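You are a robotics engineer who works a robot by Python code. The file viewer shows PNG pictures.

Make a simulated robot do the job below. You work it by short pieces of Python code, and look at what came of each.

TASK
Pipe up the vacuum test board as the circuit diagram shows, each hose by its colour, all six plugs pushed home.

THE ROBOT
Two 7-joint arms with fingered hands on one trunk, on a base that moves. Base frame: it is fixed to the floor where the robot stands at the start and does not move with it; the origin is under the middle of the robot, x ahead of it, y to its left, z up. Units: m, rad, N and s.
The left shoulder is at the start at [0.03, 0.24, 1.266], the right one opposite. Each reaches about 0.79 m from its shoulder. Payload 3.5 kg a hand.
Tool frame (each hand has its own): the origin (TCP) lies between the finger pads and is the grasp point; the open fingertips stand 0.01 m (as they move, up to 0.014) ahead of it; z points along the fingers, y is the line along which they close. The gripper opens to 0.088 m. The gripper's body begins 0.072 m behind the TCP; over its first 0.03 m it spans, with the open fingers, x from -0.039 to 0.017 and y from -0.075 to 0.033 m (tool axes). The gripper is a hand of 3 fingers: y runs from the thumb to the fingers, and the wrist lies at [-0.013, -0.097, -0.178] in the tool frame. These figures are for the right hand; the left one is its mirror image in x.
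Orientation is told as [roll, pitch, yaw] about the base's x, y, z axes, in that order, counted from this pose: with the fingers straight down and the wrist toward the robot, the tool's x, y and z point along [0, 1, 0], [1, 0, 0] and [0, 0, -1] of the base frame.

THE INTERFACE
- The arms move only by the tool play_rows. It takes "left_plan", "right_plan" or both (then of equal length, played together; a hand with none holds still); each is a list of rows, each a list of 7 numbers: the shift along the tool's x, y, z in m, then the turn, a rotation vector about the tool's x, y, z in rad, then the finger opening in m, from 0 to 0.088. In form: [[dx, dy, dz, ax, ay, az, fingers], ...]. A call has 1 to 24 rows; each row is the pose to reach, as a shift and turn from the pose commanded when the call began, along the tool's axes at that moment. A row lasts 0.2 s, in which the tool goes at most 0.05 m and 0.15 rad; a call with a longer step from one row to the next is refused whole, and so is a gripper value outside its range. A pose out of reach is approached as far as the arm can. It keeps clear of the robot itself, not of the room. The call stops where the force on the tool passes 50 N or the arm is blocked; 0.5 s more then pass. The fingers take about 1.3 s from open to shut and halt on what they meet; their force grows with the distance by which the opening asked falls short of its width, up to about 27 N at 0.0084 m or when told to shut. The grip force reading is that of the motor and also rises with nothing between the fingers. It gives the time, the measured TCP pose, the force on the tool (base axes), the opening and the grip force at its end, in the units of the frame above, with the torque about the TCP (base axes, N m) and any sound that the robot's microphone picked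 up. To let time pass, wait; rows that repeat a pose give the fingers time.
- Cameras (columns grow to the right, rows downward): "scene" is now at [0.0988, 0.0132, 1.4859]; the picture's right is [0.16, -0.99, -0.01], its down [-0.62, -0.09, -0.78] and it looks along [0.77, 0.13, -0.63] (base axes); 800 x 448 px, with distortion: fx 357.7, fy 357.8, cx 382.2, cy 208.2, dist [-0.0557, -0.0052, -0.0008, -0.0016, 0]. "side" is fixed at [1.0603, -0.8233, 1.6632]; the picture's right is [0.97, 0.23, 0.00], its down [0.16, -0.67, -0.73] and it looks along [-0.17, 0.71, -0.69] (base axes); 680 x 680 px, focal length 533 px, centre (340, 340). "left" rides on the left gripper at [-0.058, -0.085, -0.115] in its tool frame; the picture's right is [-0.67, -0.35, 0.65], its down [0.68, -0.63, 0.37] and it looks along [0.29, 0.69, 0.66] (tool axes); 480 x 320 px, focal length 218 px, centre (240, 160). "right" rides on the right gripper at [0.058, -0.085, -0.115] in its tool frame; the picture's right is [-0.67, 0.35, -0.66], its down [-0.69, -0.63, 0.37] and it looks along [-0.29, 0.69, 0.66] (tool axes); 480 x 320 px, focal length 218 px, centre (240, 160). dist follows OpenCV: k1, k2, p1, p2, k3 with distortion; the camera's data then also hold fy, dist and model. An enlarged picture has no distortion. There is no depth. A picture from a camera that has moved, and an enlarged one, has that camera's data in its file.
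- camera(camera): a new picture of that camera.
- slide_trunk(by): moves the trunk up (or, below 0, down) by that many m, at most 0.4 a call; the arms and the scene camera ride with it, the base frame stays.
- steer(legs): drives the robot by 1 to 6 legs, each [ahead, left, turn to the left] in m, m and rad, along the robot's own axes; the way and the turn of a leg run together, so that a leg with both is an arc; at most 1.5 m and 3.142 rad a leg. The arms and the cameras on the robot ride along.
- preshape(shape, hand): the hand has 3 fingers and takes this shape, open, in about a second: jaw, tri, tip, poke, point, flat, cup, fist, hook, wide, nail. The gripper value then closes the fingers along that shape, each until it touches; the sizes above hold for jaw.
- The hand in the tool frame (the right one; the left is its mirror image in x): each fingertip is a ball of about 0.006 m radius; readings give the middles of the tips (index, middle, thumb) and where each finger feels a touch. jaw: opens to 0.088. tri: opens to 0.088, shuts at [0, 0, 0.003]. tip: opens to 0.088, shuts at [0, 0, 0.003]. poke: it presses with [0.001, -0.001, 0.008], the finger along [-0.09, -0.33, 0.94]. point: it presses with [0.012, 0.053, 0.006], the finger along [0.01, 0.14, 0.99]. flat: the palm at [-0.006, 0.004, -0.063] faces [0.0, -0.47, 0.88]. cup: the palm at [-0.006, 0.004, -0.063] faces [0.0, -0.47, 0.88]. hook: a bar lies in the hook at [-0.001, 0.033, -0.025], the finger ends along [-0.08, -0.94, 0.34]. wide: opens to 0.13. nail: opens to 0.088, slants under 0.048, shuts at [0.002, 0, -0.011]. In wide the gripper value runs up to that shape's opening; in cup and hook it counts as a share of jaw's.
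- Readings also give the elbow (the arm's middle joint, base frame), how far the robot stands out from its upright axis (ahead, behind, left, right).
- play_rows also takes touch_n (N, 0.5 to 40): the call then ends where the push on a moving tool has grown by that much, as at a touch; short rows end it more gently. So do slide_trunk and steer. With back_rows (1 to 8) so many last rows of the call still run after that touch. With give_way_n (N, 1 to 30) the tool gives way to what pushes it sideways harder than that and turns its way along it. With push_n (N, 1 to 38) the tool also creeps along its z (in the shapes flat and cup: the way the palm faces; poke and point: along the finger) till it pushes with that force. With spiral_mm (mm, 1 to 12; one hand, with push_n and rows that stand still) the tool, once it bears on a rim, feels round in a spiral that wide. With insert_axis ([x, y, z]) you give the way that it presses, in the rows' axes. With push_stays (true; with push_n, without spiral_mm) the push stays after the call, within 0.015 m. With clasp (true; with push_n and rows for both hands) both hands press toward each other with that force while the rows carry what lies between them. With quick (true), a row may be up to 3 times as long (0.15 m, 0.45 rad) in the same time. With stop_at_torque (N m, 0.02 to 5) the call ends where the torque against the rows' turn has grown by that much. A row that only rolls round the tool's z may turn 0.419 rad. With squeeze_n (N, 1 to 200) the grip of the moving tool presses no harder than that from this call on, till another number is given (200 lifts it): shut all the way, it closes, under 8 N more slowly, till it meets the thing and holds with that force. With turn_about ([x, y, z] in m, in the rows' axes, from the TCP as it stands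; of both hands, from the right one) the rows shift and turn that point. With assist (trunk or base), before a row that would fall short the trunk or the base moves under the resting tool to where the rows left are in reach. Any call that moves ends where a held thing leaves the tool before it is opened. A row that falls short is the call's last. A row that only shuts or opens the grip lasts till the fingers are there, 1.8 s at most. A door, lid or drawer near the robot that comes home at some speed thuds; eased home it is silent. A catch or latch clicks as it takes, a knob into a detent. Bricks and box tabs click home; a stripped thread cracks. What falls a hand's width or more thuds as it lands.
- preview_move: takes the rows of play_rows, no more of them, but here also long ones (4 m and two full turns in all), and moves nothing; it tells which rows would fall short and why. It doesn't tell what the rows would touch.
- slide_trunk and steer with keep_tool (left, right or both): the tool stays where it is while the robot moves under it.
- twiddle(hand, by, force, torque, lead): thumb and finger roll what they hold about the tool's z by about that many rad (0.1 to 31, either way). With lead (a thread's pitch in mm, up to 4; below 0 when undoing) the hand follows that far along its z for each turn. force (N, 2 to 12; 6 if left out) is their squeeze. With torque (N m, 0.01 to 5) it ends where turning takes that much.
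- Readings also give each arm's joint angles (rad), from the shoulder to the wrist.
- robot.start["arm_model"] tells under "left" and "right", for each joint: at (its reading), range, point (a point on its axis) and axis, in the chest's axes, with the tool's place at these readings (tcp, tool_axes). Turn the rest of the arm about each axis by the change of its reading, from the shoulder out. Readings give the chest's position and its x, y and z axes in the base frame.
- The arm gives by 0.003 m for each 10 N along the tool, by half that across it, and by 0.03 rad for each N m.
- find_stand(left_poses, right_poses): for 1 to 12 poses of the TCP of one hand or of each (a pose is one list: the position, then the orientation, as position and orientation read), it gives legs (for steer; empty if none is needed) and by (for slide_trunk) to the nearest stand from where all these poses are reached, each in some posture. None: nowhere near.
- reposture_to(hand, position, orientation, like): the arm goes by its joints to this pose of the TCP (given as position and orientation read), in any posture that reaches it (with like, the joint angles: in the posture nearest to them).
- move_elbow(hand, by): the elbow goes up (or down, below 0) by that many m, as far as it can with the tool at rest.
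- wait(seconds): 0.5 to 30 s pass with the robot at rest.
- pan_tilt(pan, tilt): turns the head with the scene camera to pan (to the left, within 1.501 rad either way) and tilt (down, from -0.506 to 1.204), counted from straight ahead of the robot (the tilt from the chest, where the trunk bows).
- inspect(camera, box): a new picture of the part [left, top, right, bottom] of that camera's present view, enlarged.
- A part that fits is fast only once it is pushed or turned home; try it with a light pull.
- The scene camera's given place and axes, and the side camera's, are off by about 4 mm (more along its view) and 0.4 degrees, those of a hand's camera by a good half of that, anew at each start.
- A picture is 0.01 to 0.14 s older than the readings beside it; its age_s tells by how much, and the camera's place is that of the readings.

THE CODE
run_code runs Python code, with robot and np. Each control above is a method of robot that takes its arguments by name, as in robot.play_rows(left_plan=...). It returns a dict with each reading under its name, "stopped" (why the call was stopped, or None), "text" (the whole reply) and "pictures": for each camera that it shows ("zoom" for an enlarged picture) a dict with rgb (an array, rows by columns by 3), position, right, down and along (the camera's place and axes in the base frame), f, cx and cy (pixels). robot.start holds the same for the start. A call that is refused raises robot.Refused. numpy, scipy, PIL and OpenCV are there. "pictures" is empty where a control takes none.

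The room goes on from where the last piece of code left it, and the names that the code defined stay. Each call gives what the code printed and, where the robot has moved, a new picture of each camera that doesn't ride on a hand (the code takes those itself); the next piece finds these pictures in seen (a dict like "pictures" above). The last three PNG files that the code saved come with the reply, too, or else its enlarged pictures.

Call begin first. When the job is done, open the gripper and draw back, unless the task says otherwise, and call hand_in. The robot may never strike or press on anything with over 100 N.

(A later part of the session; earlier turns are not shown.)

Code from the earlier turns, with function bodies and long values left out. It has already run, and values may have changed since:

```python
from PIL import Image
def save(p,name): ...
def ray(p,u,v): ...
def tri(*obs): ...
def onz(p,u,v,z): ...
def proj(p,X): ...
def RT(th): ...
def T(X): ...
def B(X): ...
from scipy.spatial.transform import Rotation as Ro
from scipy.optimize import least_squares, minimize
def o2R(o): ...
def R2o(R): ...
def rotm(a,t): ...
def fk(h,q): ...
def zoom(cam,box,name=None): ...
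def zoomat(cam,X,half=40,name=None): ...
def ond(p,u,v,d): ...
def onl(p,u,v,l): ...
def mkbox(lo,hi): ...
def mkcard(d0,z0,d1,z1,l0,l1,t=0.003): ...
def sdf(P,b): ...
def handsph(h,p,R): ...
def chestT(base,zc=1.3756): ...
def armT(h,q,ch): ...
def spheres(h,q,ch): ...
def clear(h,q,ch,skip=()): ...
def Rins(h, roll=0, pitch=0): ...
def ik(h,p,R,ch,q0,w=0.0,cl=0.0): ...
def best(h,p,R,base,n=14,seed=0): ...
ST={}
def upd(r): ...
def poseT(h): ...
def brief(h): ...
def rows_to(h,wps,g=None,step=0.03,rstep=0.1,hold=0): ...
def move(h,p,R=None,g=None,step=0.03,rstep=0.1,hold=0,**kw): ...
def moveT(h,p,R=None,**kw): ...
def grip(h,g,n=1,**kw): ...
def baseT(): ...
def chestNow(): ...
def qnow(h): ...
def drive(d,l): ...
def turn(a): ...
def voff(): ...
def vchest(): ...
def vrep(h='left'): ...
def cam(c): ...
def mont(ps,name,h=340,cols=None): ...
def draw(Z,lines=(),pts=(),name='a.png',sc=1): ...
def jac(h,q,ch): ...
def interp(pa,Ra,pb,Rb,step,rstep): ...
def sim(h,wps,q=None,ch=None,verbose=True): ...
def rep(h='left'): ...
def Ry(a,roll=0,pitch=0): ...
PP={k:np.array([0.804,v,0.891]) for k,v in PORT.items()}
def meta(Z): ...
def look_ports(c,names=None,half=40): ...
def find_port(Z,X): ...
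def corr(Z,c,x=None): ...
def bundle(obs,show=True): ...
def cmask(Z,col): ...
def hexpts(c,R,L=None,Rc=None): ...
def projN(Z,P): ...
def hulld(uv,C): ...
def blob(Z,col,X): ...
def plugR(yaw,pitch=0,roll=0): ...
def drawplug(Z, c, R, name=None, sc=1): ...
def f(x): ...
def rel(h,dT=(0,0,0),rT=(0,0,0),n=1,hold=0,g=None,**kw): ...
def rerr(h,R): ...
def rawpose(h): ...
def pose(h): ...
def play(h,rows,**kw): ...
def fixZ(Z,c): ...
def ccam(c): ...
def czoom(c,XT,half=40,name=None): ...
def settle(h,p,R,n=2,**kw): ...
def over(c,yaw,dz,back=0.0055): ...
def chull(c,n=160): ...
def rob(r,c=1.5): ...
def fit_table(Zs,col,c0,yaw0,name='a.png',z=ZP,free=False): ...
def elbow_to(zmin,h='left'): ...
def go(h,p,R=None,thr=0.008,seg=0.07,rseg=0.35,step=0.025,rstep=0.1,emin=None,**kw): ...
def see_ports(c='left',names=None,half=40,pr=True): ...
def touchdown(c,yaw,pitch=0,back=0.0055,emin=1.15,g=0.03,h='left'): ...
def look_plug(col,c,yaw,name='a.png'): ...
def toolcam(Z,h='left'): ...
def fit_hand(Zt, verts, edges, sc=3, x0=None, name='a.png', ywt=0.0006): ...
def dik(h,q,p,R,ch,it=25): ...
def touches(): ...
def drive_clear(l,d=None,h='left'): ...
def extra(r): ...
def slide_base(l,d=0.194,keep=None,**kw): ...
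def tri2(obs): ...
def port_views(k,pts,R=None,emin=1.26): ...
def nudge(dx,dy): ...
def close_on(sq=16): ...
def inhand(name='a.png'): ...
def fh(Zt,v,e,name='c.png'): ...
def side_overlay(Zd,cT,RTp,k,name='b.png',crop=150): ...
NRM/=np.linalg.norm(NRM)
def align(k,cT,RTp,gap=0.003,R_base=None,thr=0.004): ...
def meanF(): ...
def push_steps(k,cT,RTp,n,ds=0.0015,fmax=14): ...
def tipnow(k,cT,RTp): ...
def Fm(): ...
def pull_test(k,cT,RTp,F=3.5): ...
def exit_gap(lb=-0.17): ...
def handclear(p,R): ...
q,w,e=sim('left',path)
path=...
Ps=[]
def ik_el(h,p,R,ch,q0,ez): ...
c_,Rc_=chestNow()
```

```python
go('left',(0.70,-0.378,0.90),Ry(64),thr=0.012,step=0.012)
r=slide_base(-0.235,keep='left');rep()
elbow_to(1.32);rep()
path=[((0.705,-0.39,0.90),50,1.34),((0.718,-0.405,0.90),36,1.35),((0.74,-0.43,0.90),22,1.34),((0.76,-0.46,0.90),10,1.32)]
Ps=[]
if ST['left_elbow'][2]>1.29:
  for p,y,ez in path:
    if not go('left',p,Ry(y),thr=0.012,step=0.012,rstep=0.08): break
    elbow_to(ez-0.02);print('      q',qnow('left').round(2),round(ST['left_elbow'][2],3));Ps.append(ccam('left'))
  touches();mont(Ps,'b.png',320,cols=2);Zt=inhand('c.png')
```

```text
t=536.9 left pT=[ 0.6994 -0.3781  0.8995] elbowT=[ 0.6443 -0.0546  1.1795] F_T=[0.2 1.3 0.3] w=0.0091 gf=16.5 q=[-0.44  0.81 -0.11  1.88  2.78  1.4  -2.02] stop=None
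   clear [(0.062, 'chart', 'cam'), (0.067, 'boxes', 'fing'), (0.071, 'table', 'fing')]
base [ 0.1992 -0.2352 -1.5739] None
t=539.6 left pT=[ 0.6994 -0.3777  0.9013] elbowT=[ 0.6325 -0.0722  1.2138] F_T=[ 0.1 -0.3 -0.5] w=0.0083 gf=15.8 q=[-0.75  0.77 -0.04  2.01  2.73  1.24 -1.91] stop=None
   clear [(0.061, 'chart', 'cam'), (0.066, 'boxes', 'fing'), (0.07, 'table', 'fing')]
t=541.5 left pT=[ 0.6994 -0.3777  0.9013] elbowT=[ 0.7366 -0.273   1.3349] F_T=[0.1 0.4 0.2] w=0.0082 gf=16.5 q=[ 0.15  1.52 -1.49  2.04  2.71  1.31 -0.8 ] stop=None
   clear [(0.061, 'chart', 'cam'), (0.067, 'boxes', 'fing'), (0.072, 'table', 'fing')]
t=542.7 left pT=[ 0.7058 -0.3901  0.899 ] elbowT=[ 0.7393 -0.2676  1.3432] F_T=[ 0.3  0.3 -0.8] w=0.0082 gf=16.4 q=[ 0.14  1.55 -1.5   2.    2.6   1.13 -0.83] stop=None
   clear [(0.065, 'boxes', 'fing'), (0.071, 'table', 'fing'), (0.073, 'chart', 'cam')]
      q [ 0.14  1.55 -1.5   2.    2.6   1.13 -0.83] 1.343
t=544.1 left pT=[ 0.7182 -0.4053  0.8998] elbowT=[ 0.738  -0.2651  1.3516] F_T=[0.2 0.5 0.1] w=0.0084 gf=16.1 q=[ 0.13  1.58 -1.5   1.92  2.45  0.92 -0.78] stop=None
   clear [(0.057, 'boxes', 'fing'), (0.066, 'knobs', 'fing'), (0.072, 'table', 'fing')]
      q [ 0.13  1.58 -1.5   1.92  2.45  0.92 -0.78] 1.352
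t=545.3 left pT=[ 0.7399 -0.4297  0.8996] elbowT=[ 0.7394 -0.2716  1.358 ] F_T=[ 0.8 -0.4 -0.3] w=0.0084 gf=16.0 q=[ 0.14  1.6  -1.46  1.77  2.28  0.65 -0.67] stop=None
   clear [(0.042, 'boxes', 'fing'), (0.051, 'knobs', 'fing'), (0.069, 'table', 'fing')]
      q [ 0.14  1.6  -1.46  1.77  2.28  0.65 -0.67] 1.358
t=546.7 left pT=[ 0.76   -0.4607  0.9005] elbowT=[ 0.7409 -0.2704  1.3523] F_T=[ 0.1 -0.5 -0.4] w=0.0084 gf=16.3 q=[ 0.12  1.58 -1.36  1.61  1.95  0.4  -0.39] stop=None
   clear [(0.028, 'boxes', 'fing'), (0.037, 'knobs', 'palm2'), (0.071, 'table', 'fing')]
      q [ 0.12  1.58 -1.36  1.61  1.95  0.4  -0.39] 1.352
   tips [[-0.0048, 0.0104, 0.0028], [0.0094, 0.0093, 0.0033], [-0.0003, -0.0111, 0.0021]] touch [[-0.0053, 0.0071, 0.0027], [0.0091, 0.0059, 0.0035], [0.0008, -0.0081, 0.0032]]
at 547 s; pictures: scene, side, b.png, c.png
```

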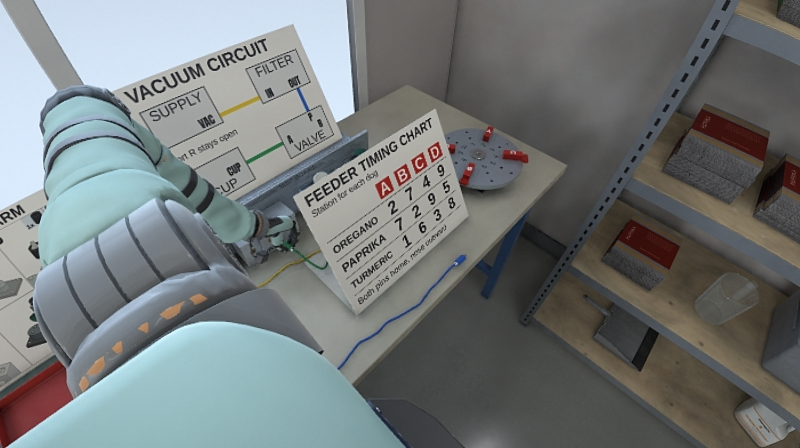

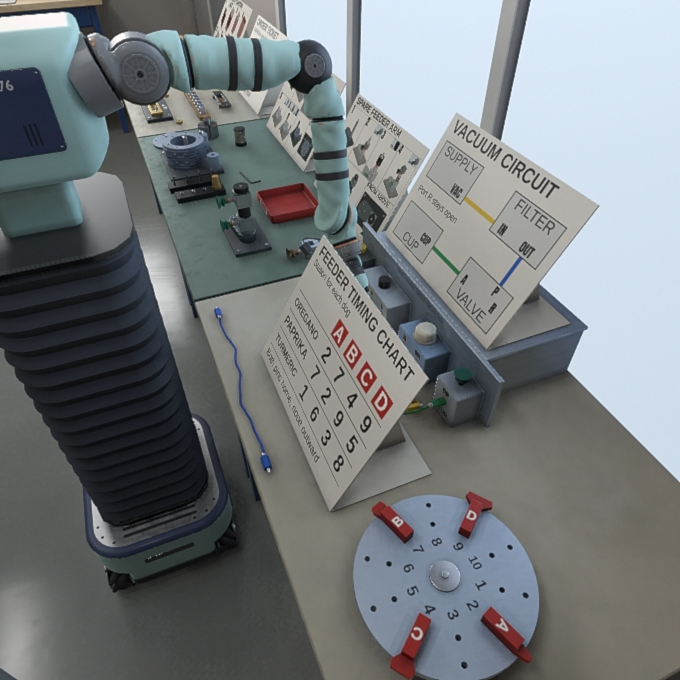

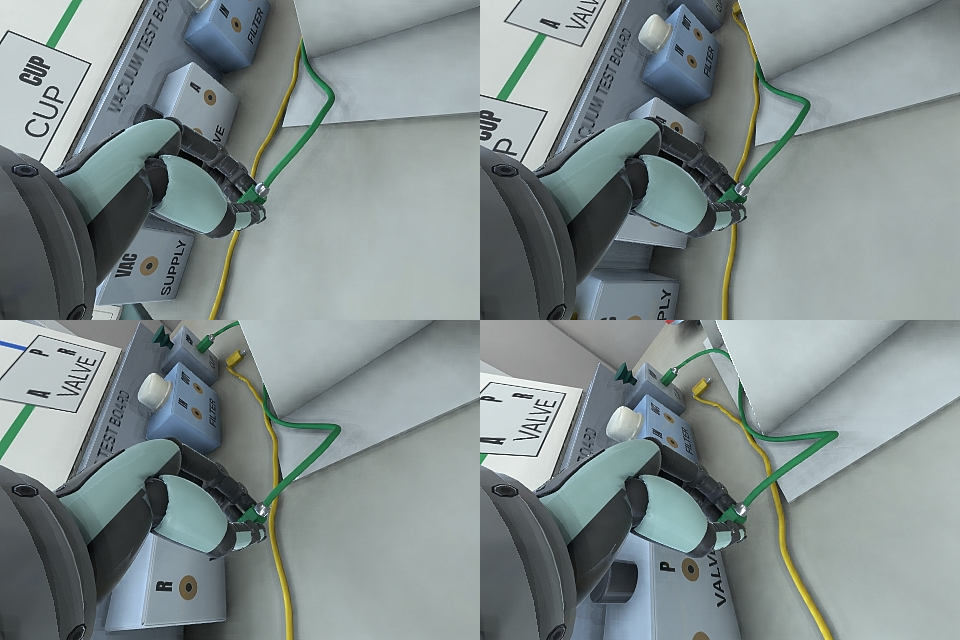

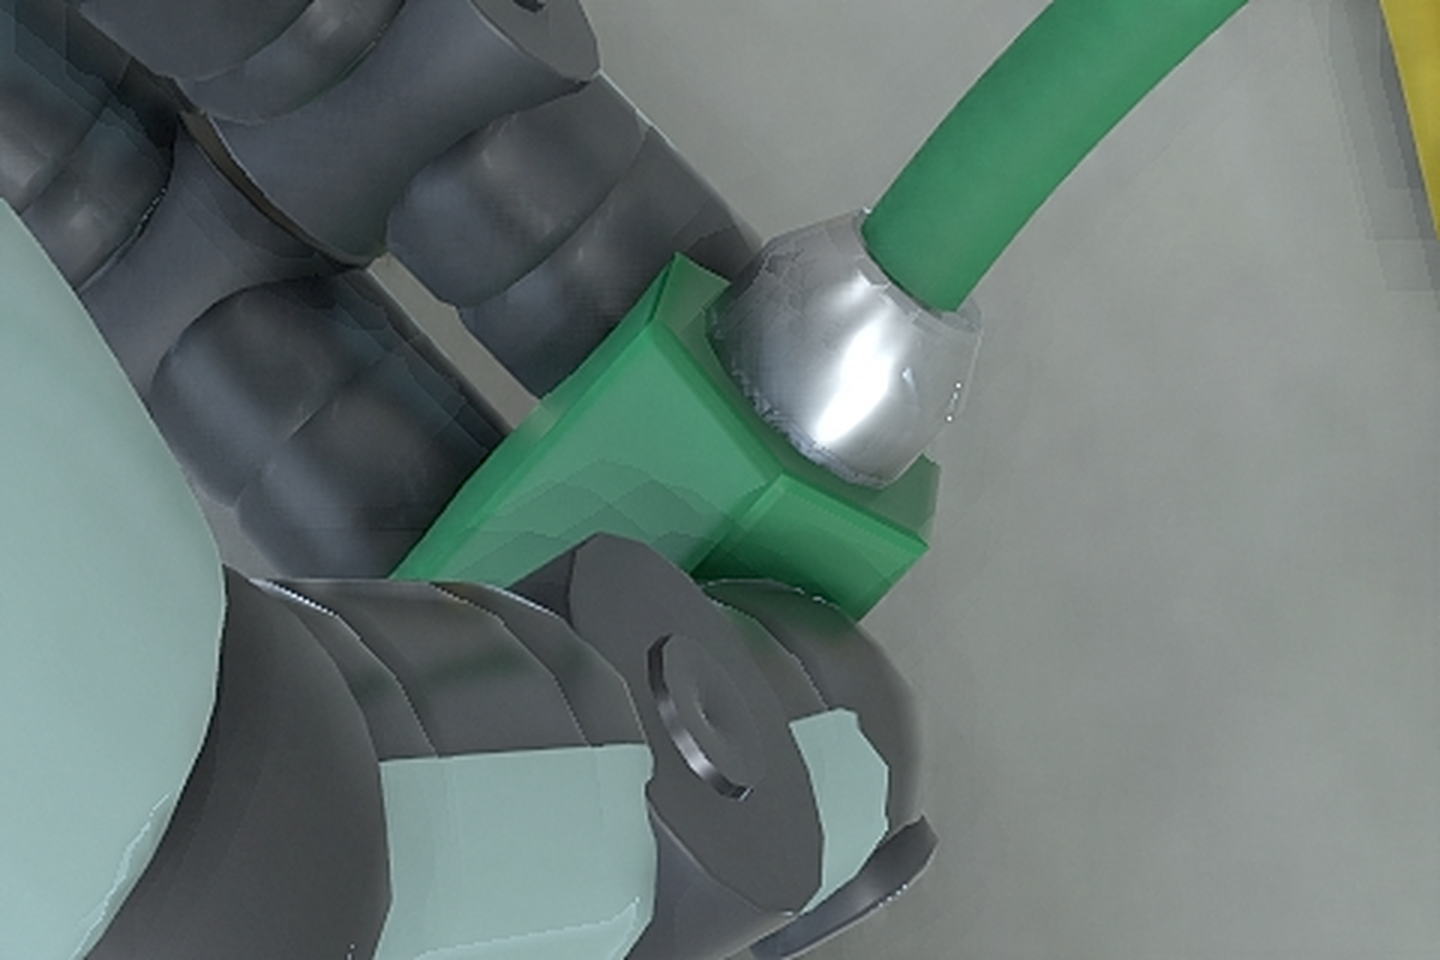

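```python
k='A';PP0={kk:v.copy() for kk,v in PP.items()}
go('left',PP[k]+[-0.035,0.012,0.002],Ry(2),thr=0.01,emin=1.28,step=0.012);moveT('left',PP[k]+[-0.035,0.012,0.002],Ry(2));g1=see_ports(names=['P','R'])
go('left',PP[k]+[-0.034,0.0,0.002],Ry(0),thr=0.01,emin=1.28,step=0.012);moveT('left',PP[k]+[-0.034,0.0,0.002],Ry(0));moveT('left',PP[k]+[-0.034,0.0,0.002],Ry(0));g2=see_ports(names=['P','R'])
touches();Zt=inhand('a.png');save(cam('left'),'b.png');upd(robot.pan_tilt(pan=1.2,tilt=0.85));Zs=czoom('scene',PP[k]+[-0.02,0,0],67,'c.png')
```

```text
t=547.8 left pT=[ 0.7759 -0.4833  0.8965] elbowT=[ 0.7368 -0.2765  1.3378] F_T=[ 0.   0.6 -0.4] w=0.0084 gf=15.7 q=[ 0.14  1.52 -1.31  1.44  1.36  0.29  0.14] stop=None
   clear [(0.018, 'boxes', 'fing'), (0.022, 'knobs', 'palm2'), (0.049, 'board', 'flange')]
     left P off(l,z) mm [-2.1  2. ] r 8.88 ray [ 0.6  -0.3  -0.74]
t=549.3 left pT=[ 0.7772 -0.4951  0.8964] elbowT=[ 0.7347 -0.2853  1.3315] F_T=[-0.  -0.2 -0.8] w=0.0084 gf=16.4 q=[ 0.21  1.51 -1.36  1.41  1.23  0.29  0.26] stop=None
   clear [(0.018, 'boxes', 'fing'), (0.022, 'knobs', 'palm'), (0.047, 'board', 'flange')]
     left P off(l,z) mm [-1.3 -0.2] r 9.03 ray [ 0.59 -0.25 -0.77]
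   tips [[-0.0048, 0.0104, 0.0028], [0.0094, 0.0093, 0.0033], [-0.0003, -0.0111, 0.0021]] touch [[-0.0055, 0.0084, 0.0017], [0.0089, 0.0061, 0.0029], [-0.0001, -0.0073, 0.0032]]
at 553 s; pictures: scene, side, a.png, b.png, c.png
```

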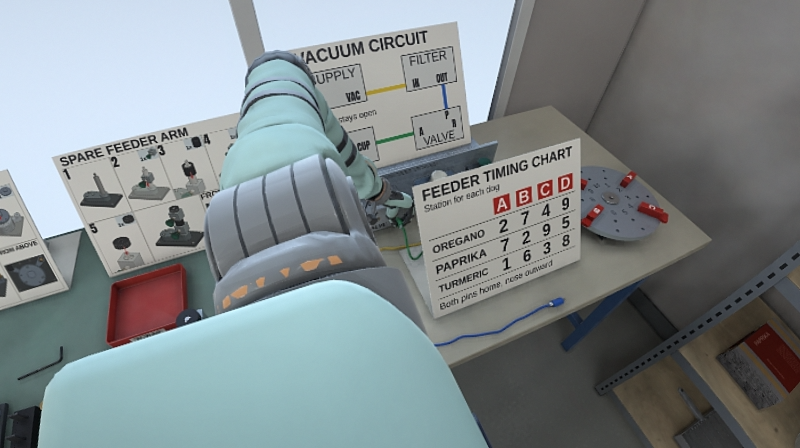

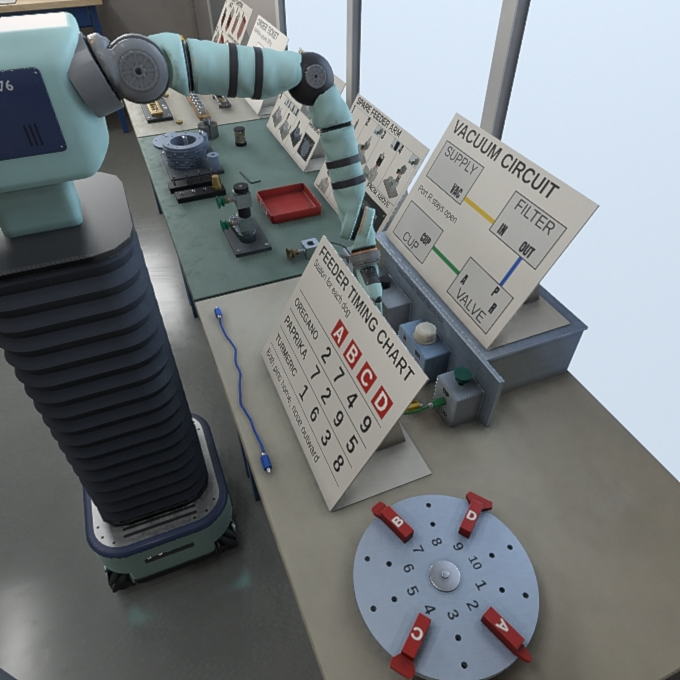

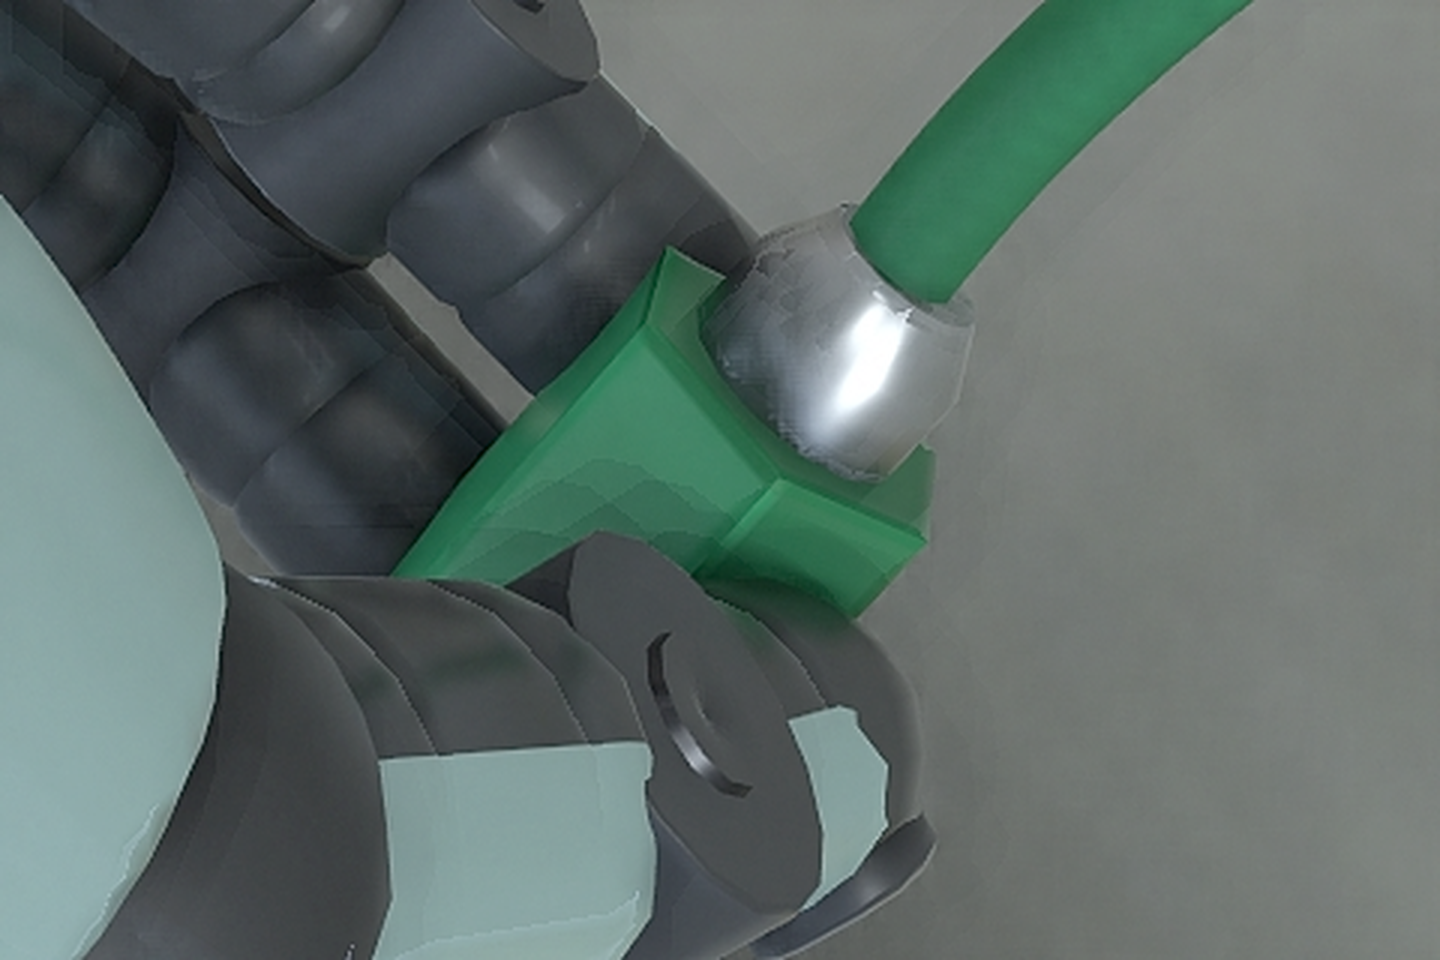

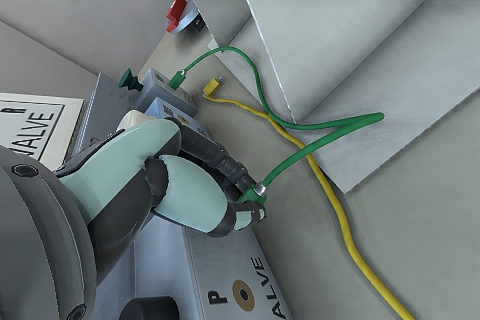

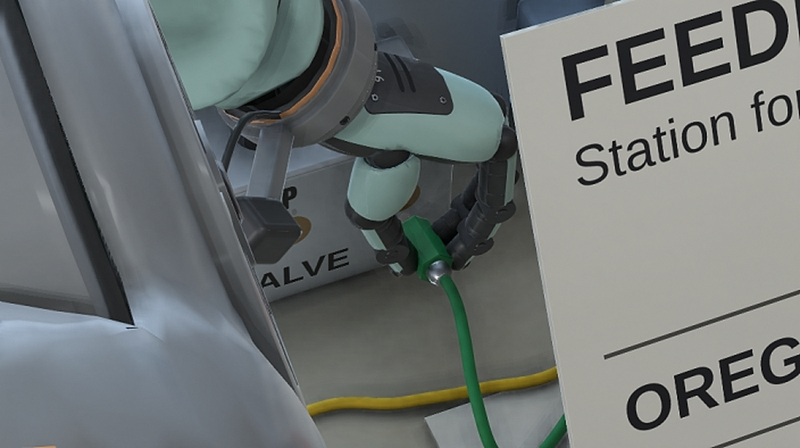

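```python
v=[(668,246),(647,322),(779,478),(926,541),(934,452)];e={0:(505,432),1:(420,576),2:(697,577),3:(859,617)}
cT,RTp=fh(Zt,v,e,'a.png')
PP['A']=PP0['A']+[-0.0005,-0.0012,0.001]
if align('A',cT,RTp):
    g=see_ports(names=['P'])
    r=rel('left',NRM*0.009,n=12,touch_n=3);tipnow('A',cT,RTp);touches()
Zs=czoom('scene',PP[k]+[-0.02,0,0],67);p,R=pose('left');drawplug(Zs,p+R@cT,R@RTp,'b.png',sc=2);
```

```text
centre [ 0.003  -0.0009  0.0017] yaw,pitch,roll [ -2.2  -4.3 -21.1] tip [ 0.0259 -0.0018  0.0035] res [ 0.2 -0.4  0.6  0.8  1.   0.6  0.8  0.8  0.2  0.6  1.3 -2.   2.4  0.2 -0.5]
t=553.9 left pT=[ 0.7812 -0.4967  0.8973] elbowT=[ 0.7348 -0.2762  1.333 ] F_T=[ 0.4  0.3 -0.7] w=0.008 gf=16.0 q=[ 0.13  1.51 -1.24  1.43  1.43  0.22 -0.01] stop=None
   clear [(0.016, 'boxes', 'fing'), (0.024, 'knobs', 'palm2'), (0.05, 'board', 'flange')]
   tip-port mm [-2.8  0.1 -0.3] axis [ 1.     0.004 -0.004] F [ 0.5 -1.1  0.3] Tq [ 0.    0.   -0.01] w 0.0079
     left P off(l,z) mm [-1.5 -1.3] r 9.13 ray [ 0.61 -0.25 -0.75]
  > stopped in row 10 (left hand): the force on the tool changed by as much as was asked; the commanded pose now lies on the row's line, as far along as the tool got
   tip-port mm [0.8 0.4 0.7] axis [ 1.     0.004 -0.002] F [-1.2  0.5  1.1] Tq [-0.    0.01  0.  ] w 0.0079
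   tips [[-0.0048, 0.0104, 0.0028], [0.0092, 0.0095, 0.0036], [-0.0012, -0.0109, 0.0031]] touch [[-0.0053, 0.007, 0.0028], [0.0092, 0.0064, 0.0035], [-0.0008, -0.0087, 0.0036]]
at 558 s; pictures: scene, side, a.png, b.png
```

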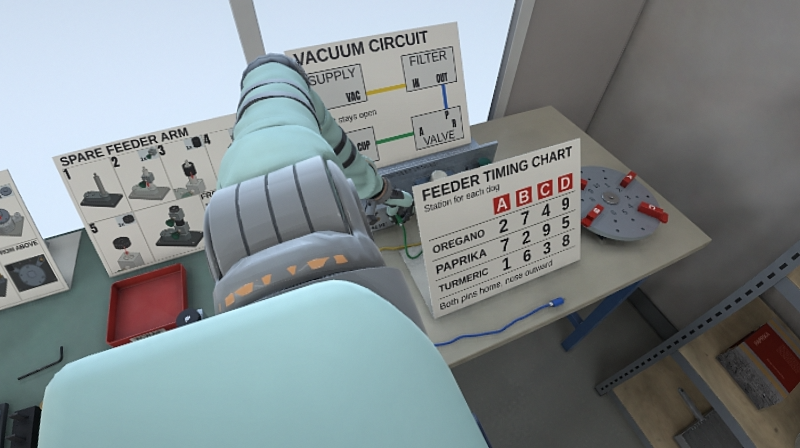

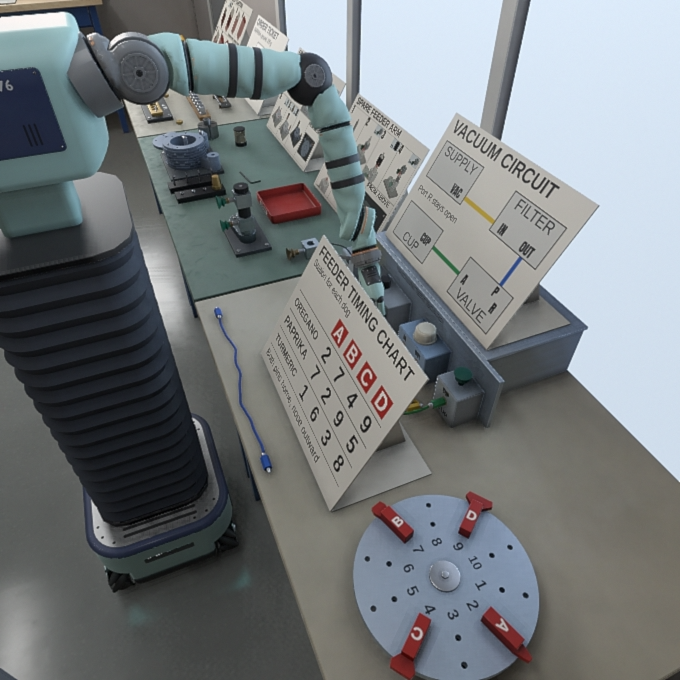

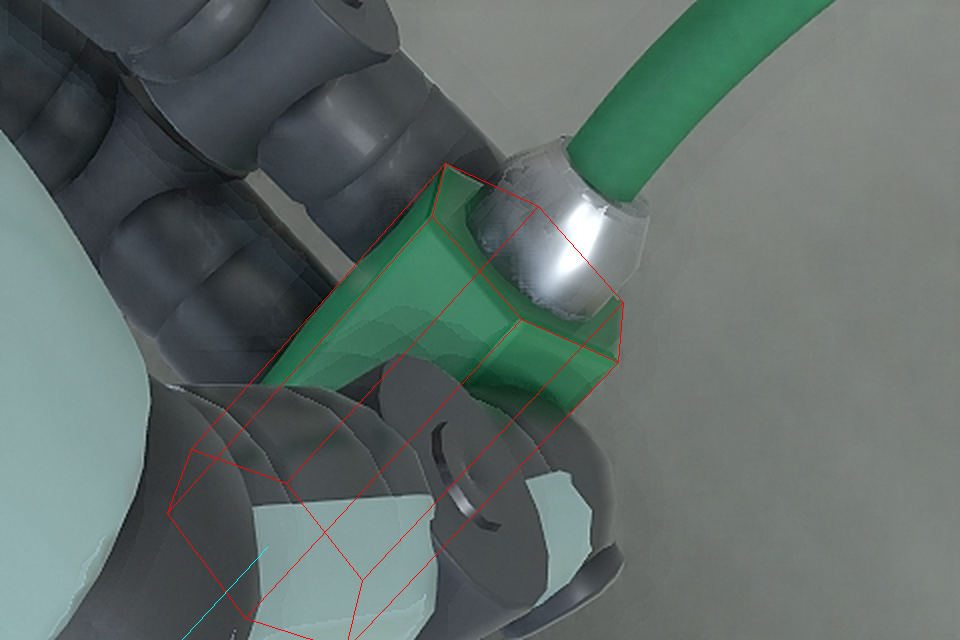

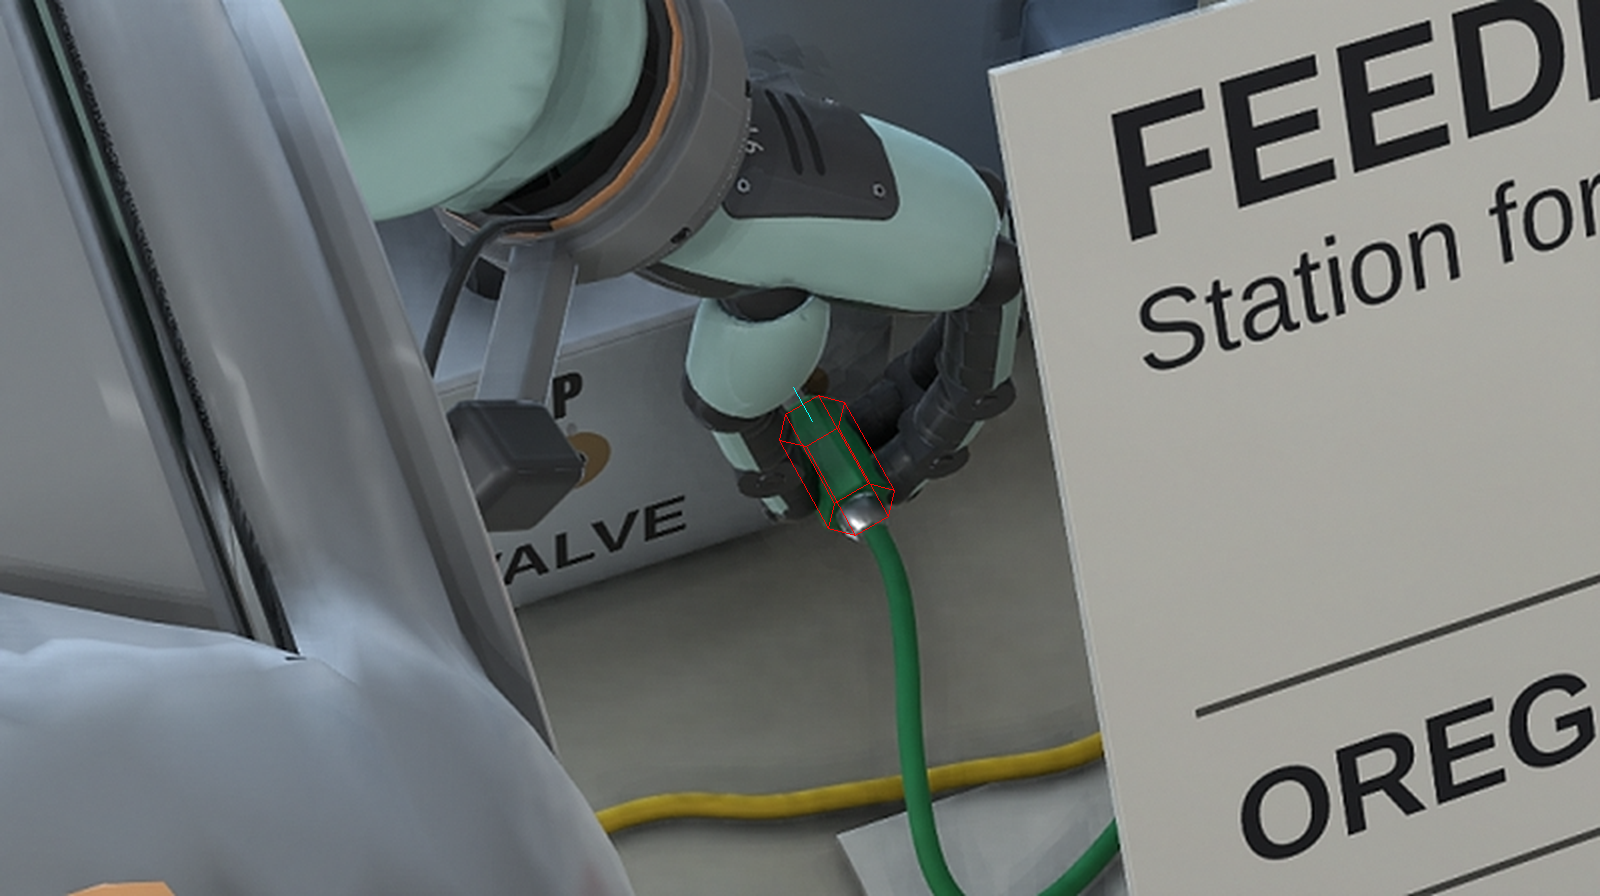

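```python
def push_steps(k,cT,RTp,n,ds=0.0015,fmax=14):
    snap=False
    for i in range(n):
        r=rel('left',NRM*ds,n=1,hold=3);tipnow(k,cT,RTp);snap|='snap' in r['text'] or 'click' in r['text']
        if np.linalg.norm(Fm())>fmax or r['stopped'] or snap: break
    return snap
grip('left',0.0,n=2,squeeze_n=22)
s=push_steps('A',cT,RTp,4,fmax=10);touches()
Zs=czoom('scene',PP[k]+[-0.02,0,0],67);p,R=pose('left');im=drawplug(Zs,p+R@cT,R@RTp,None,sc=3);Image.fromarray(im[350:950,850:1650]).save('b.png');Zt=inhand('a.png')
```

```text
tip-port mm [1.9 0.4 0.7] axis [ 1.     0.005 -0.003] F [-3.   0.1  0.6] Tq [-0.01 -0.02 -0.01] w 0.0079
   tip-port mm [3.4 0.2 0.6] axis [ 1.     0.003 -0.001] F [-4.7  0.3 -0. ] Tq [0.01 0.   0.02] w 0.0082
   tip-port mm [4.7 0.3 0.5] axis [ 1.     0.006 -0.003] F [-6.7  0.3  0.1] Tq [0.01 0.01 0.03] w 0.008
   tip-port mm [5.9 0.1 0.5] axis [ 1.     0.003 -0.004] F [-8.   0.5  0.2] Tq [-0.    0.06 -0.02] w 0.0079
   tips [[-0.0043, 0.01, 0.0042], [0.0092, 0.009, 0.0026], [-0.0009, -0.0098, 0.0028]] touch [[-0.0042, 0.007, 0.0027], [0.0089, 0.0064, 0.0029], [-0.0009, -0.006, 0.0019]]
at 562 s; pictures: scene, side, b.png, a.png
```

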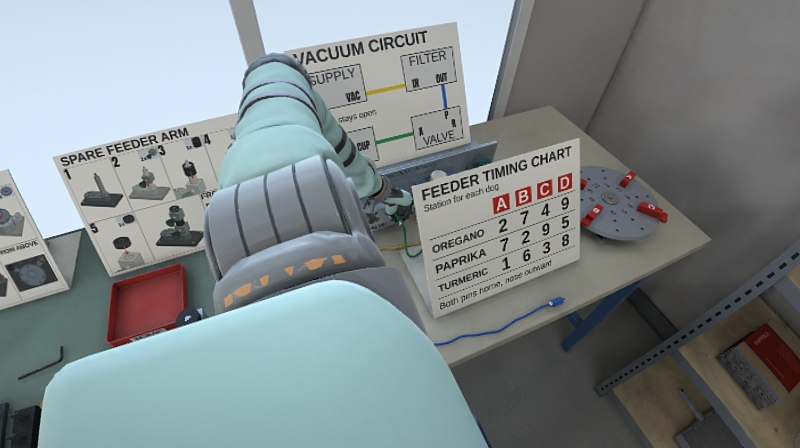

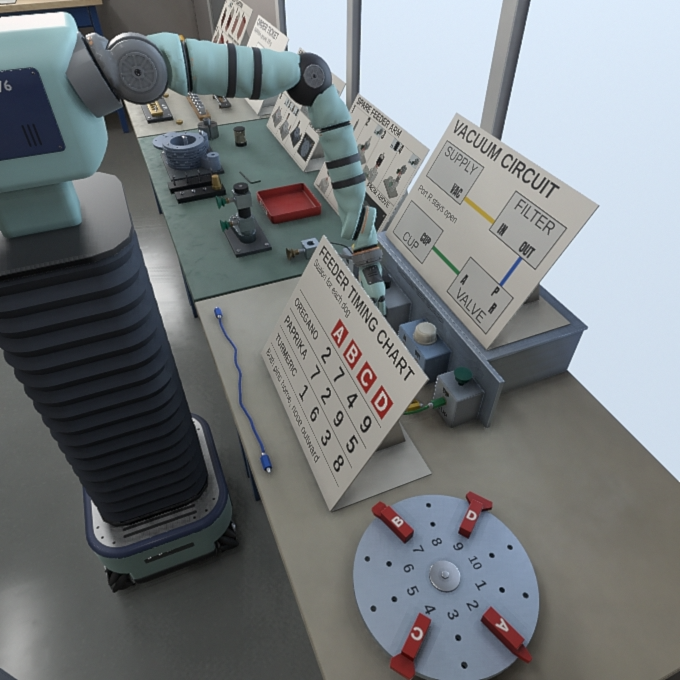

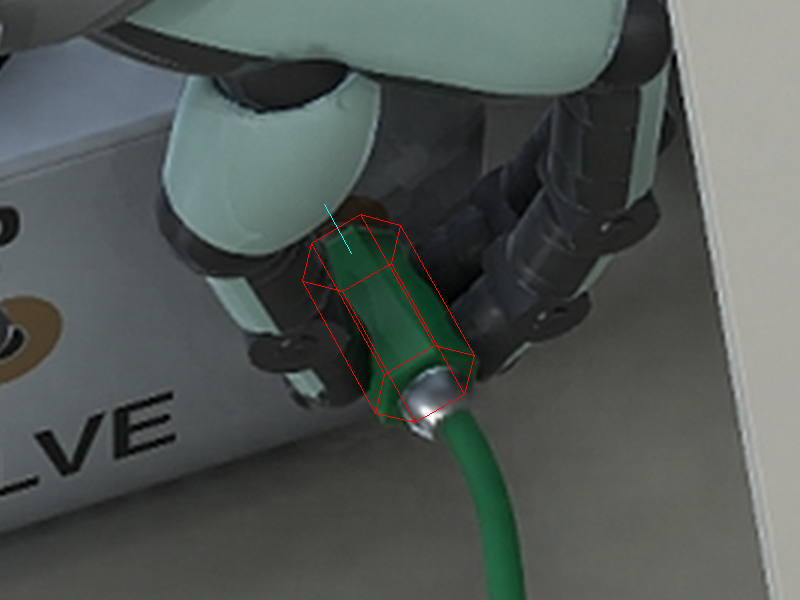

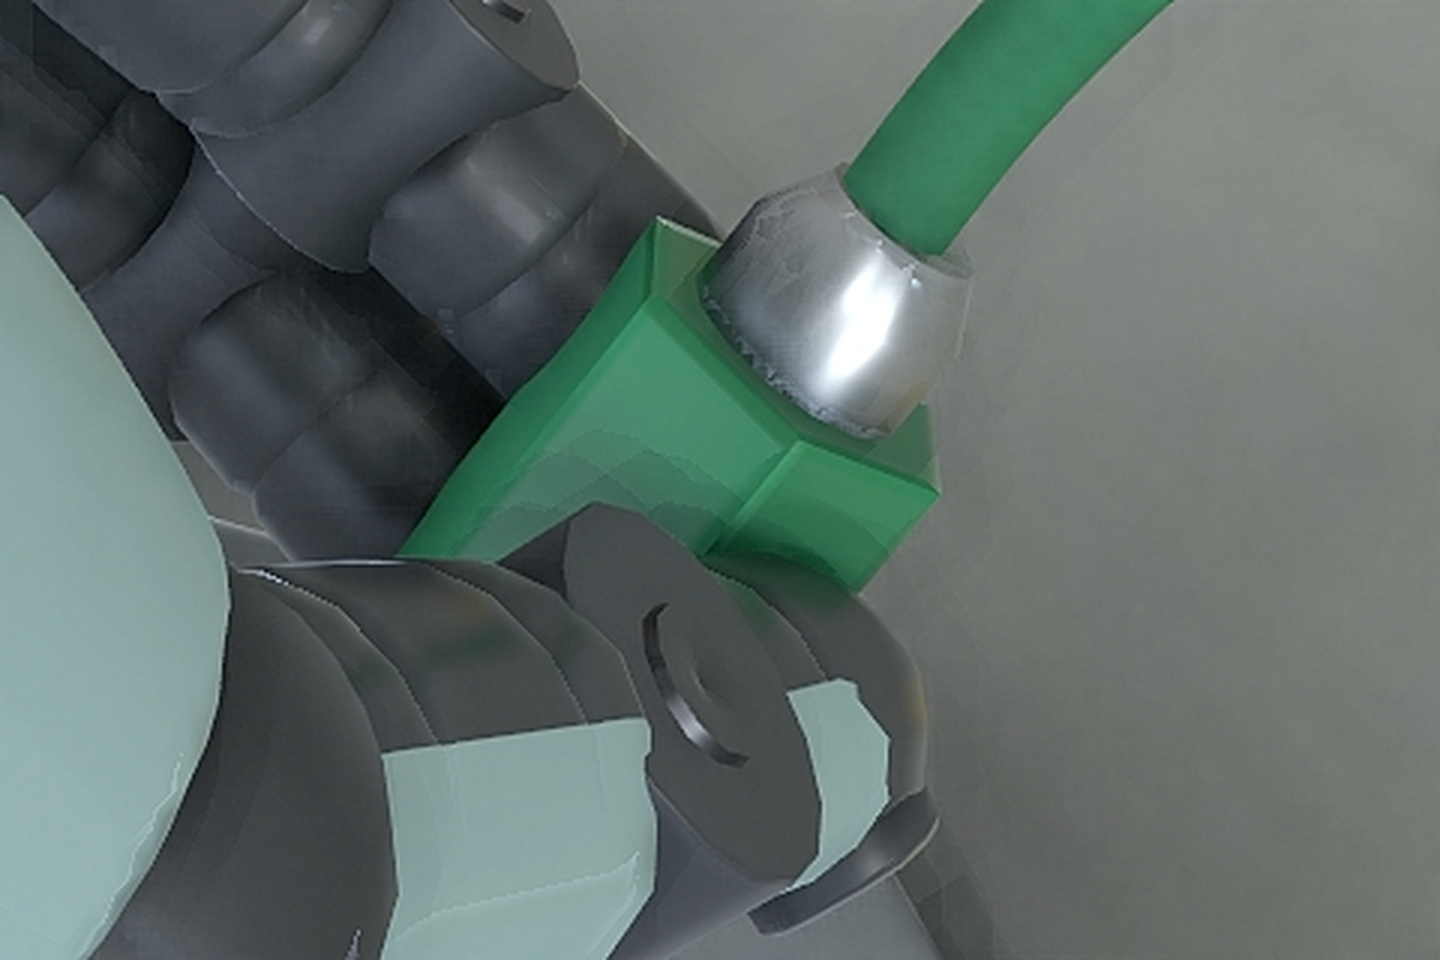

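```python
s=push_steps('A',cT,RTp,6,fmax=16);touches();print('snap',s)
Zs=czoom('scene',PP[k]+[-0.02,0,0],67);p,R=pose('left');im=drawplug(Zs,p+R@cT,R@RTp,None,sc=3);Image.fromarray(im[350:950,850:1650]).save('b.png');Zt=inhand('a.png')
```

```text
tip-port mm [7.1 0.1 0.7] axis [ 1.     0.005 -0.006] F [-10.6   0.    0.3] Tq [0.   0.04 0.03] w 0.0081
   tip-port mm [8.1 0.  0.8] axis [ 1.     0.003 -0.006] F [-11.3   0.5   0.2] Tq [-0.    0.03 -0.02] w 0.0081
  > heard: snap
   tip-port mm [9.6 0.2 0.7] axis [ 1.     0.005 -0.004] F [-8.8  1.2  0.1] Tq [0.   0.04 0.01] w 0.0076
   tips [[-0.0043, 0.01, 0.0042], [0.0082, 0.0096, 0.0028], [0.0, -0.011, 0.0022]] touch [[-0.0039, 0.0067, 0.0034], [0.0078, 0.0064, 0.0027], [0.0004, -0.0086, 0.0024]]
snap True
at 565 s; pictures: scene, side, b.png, a.png
```

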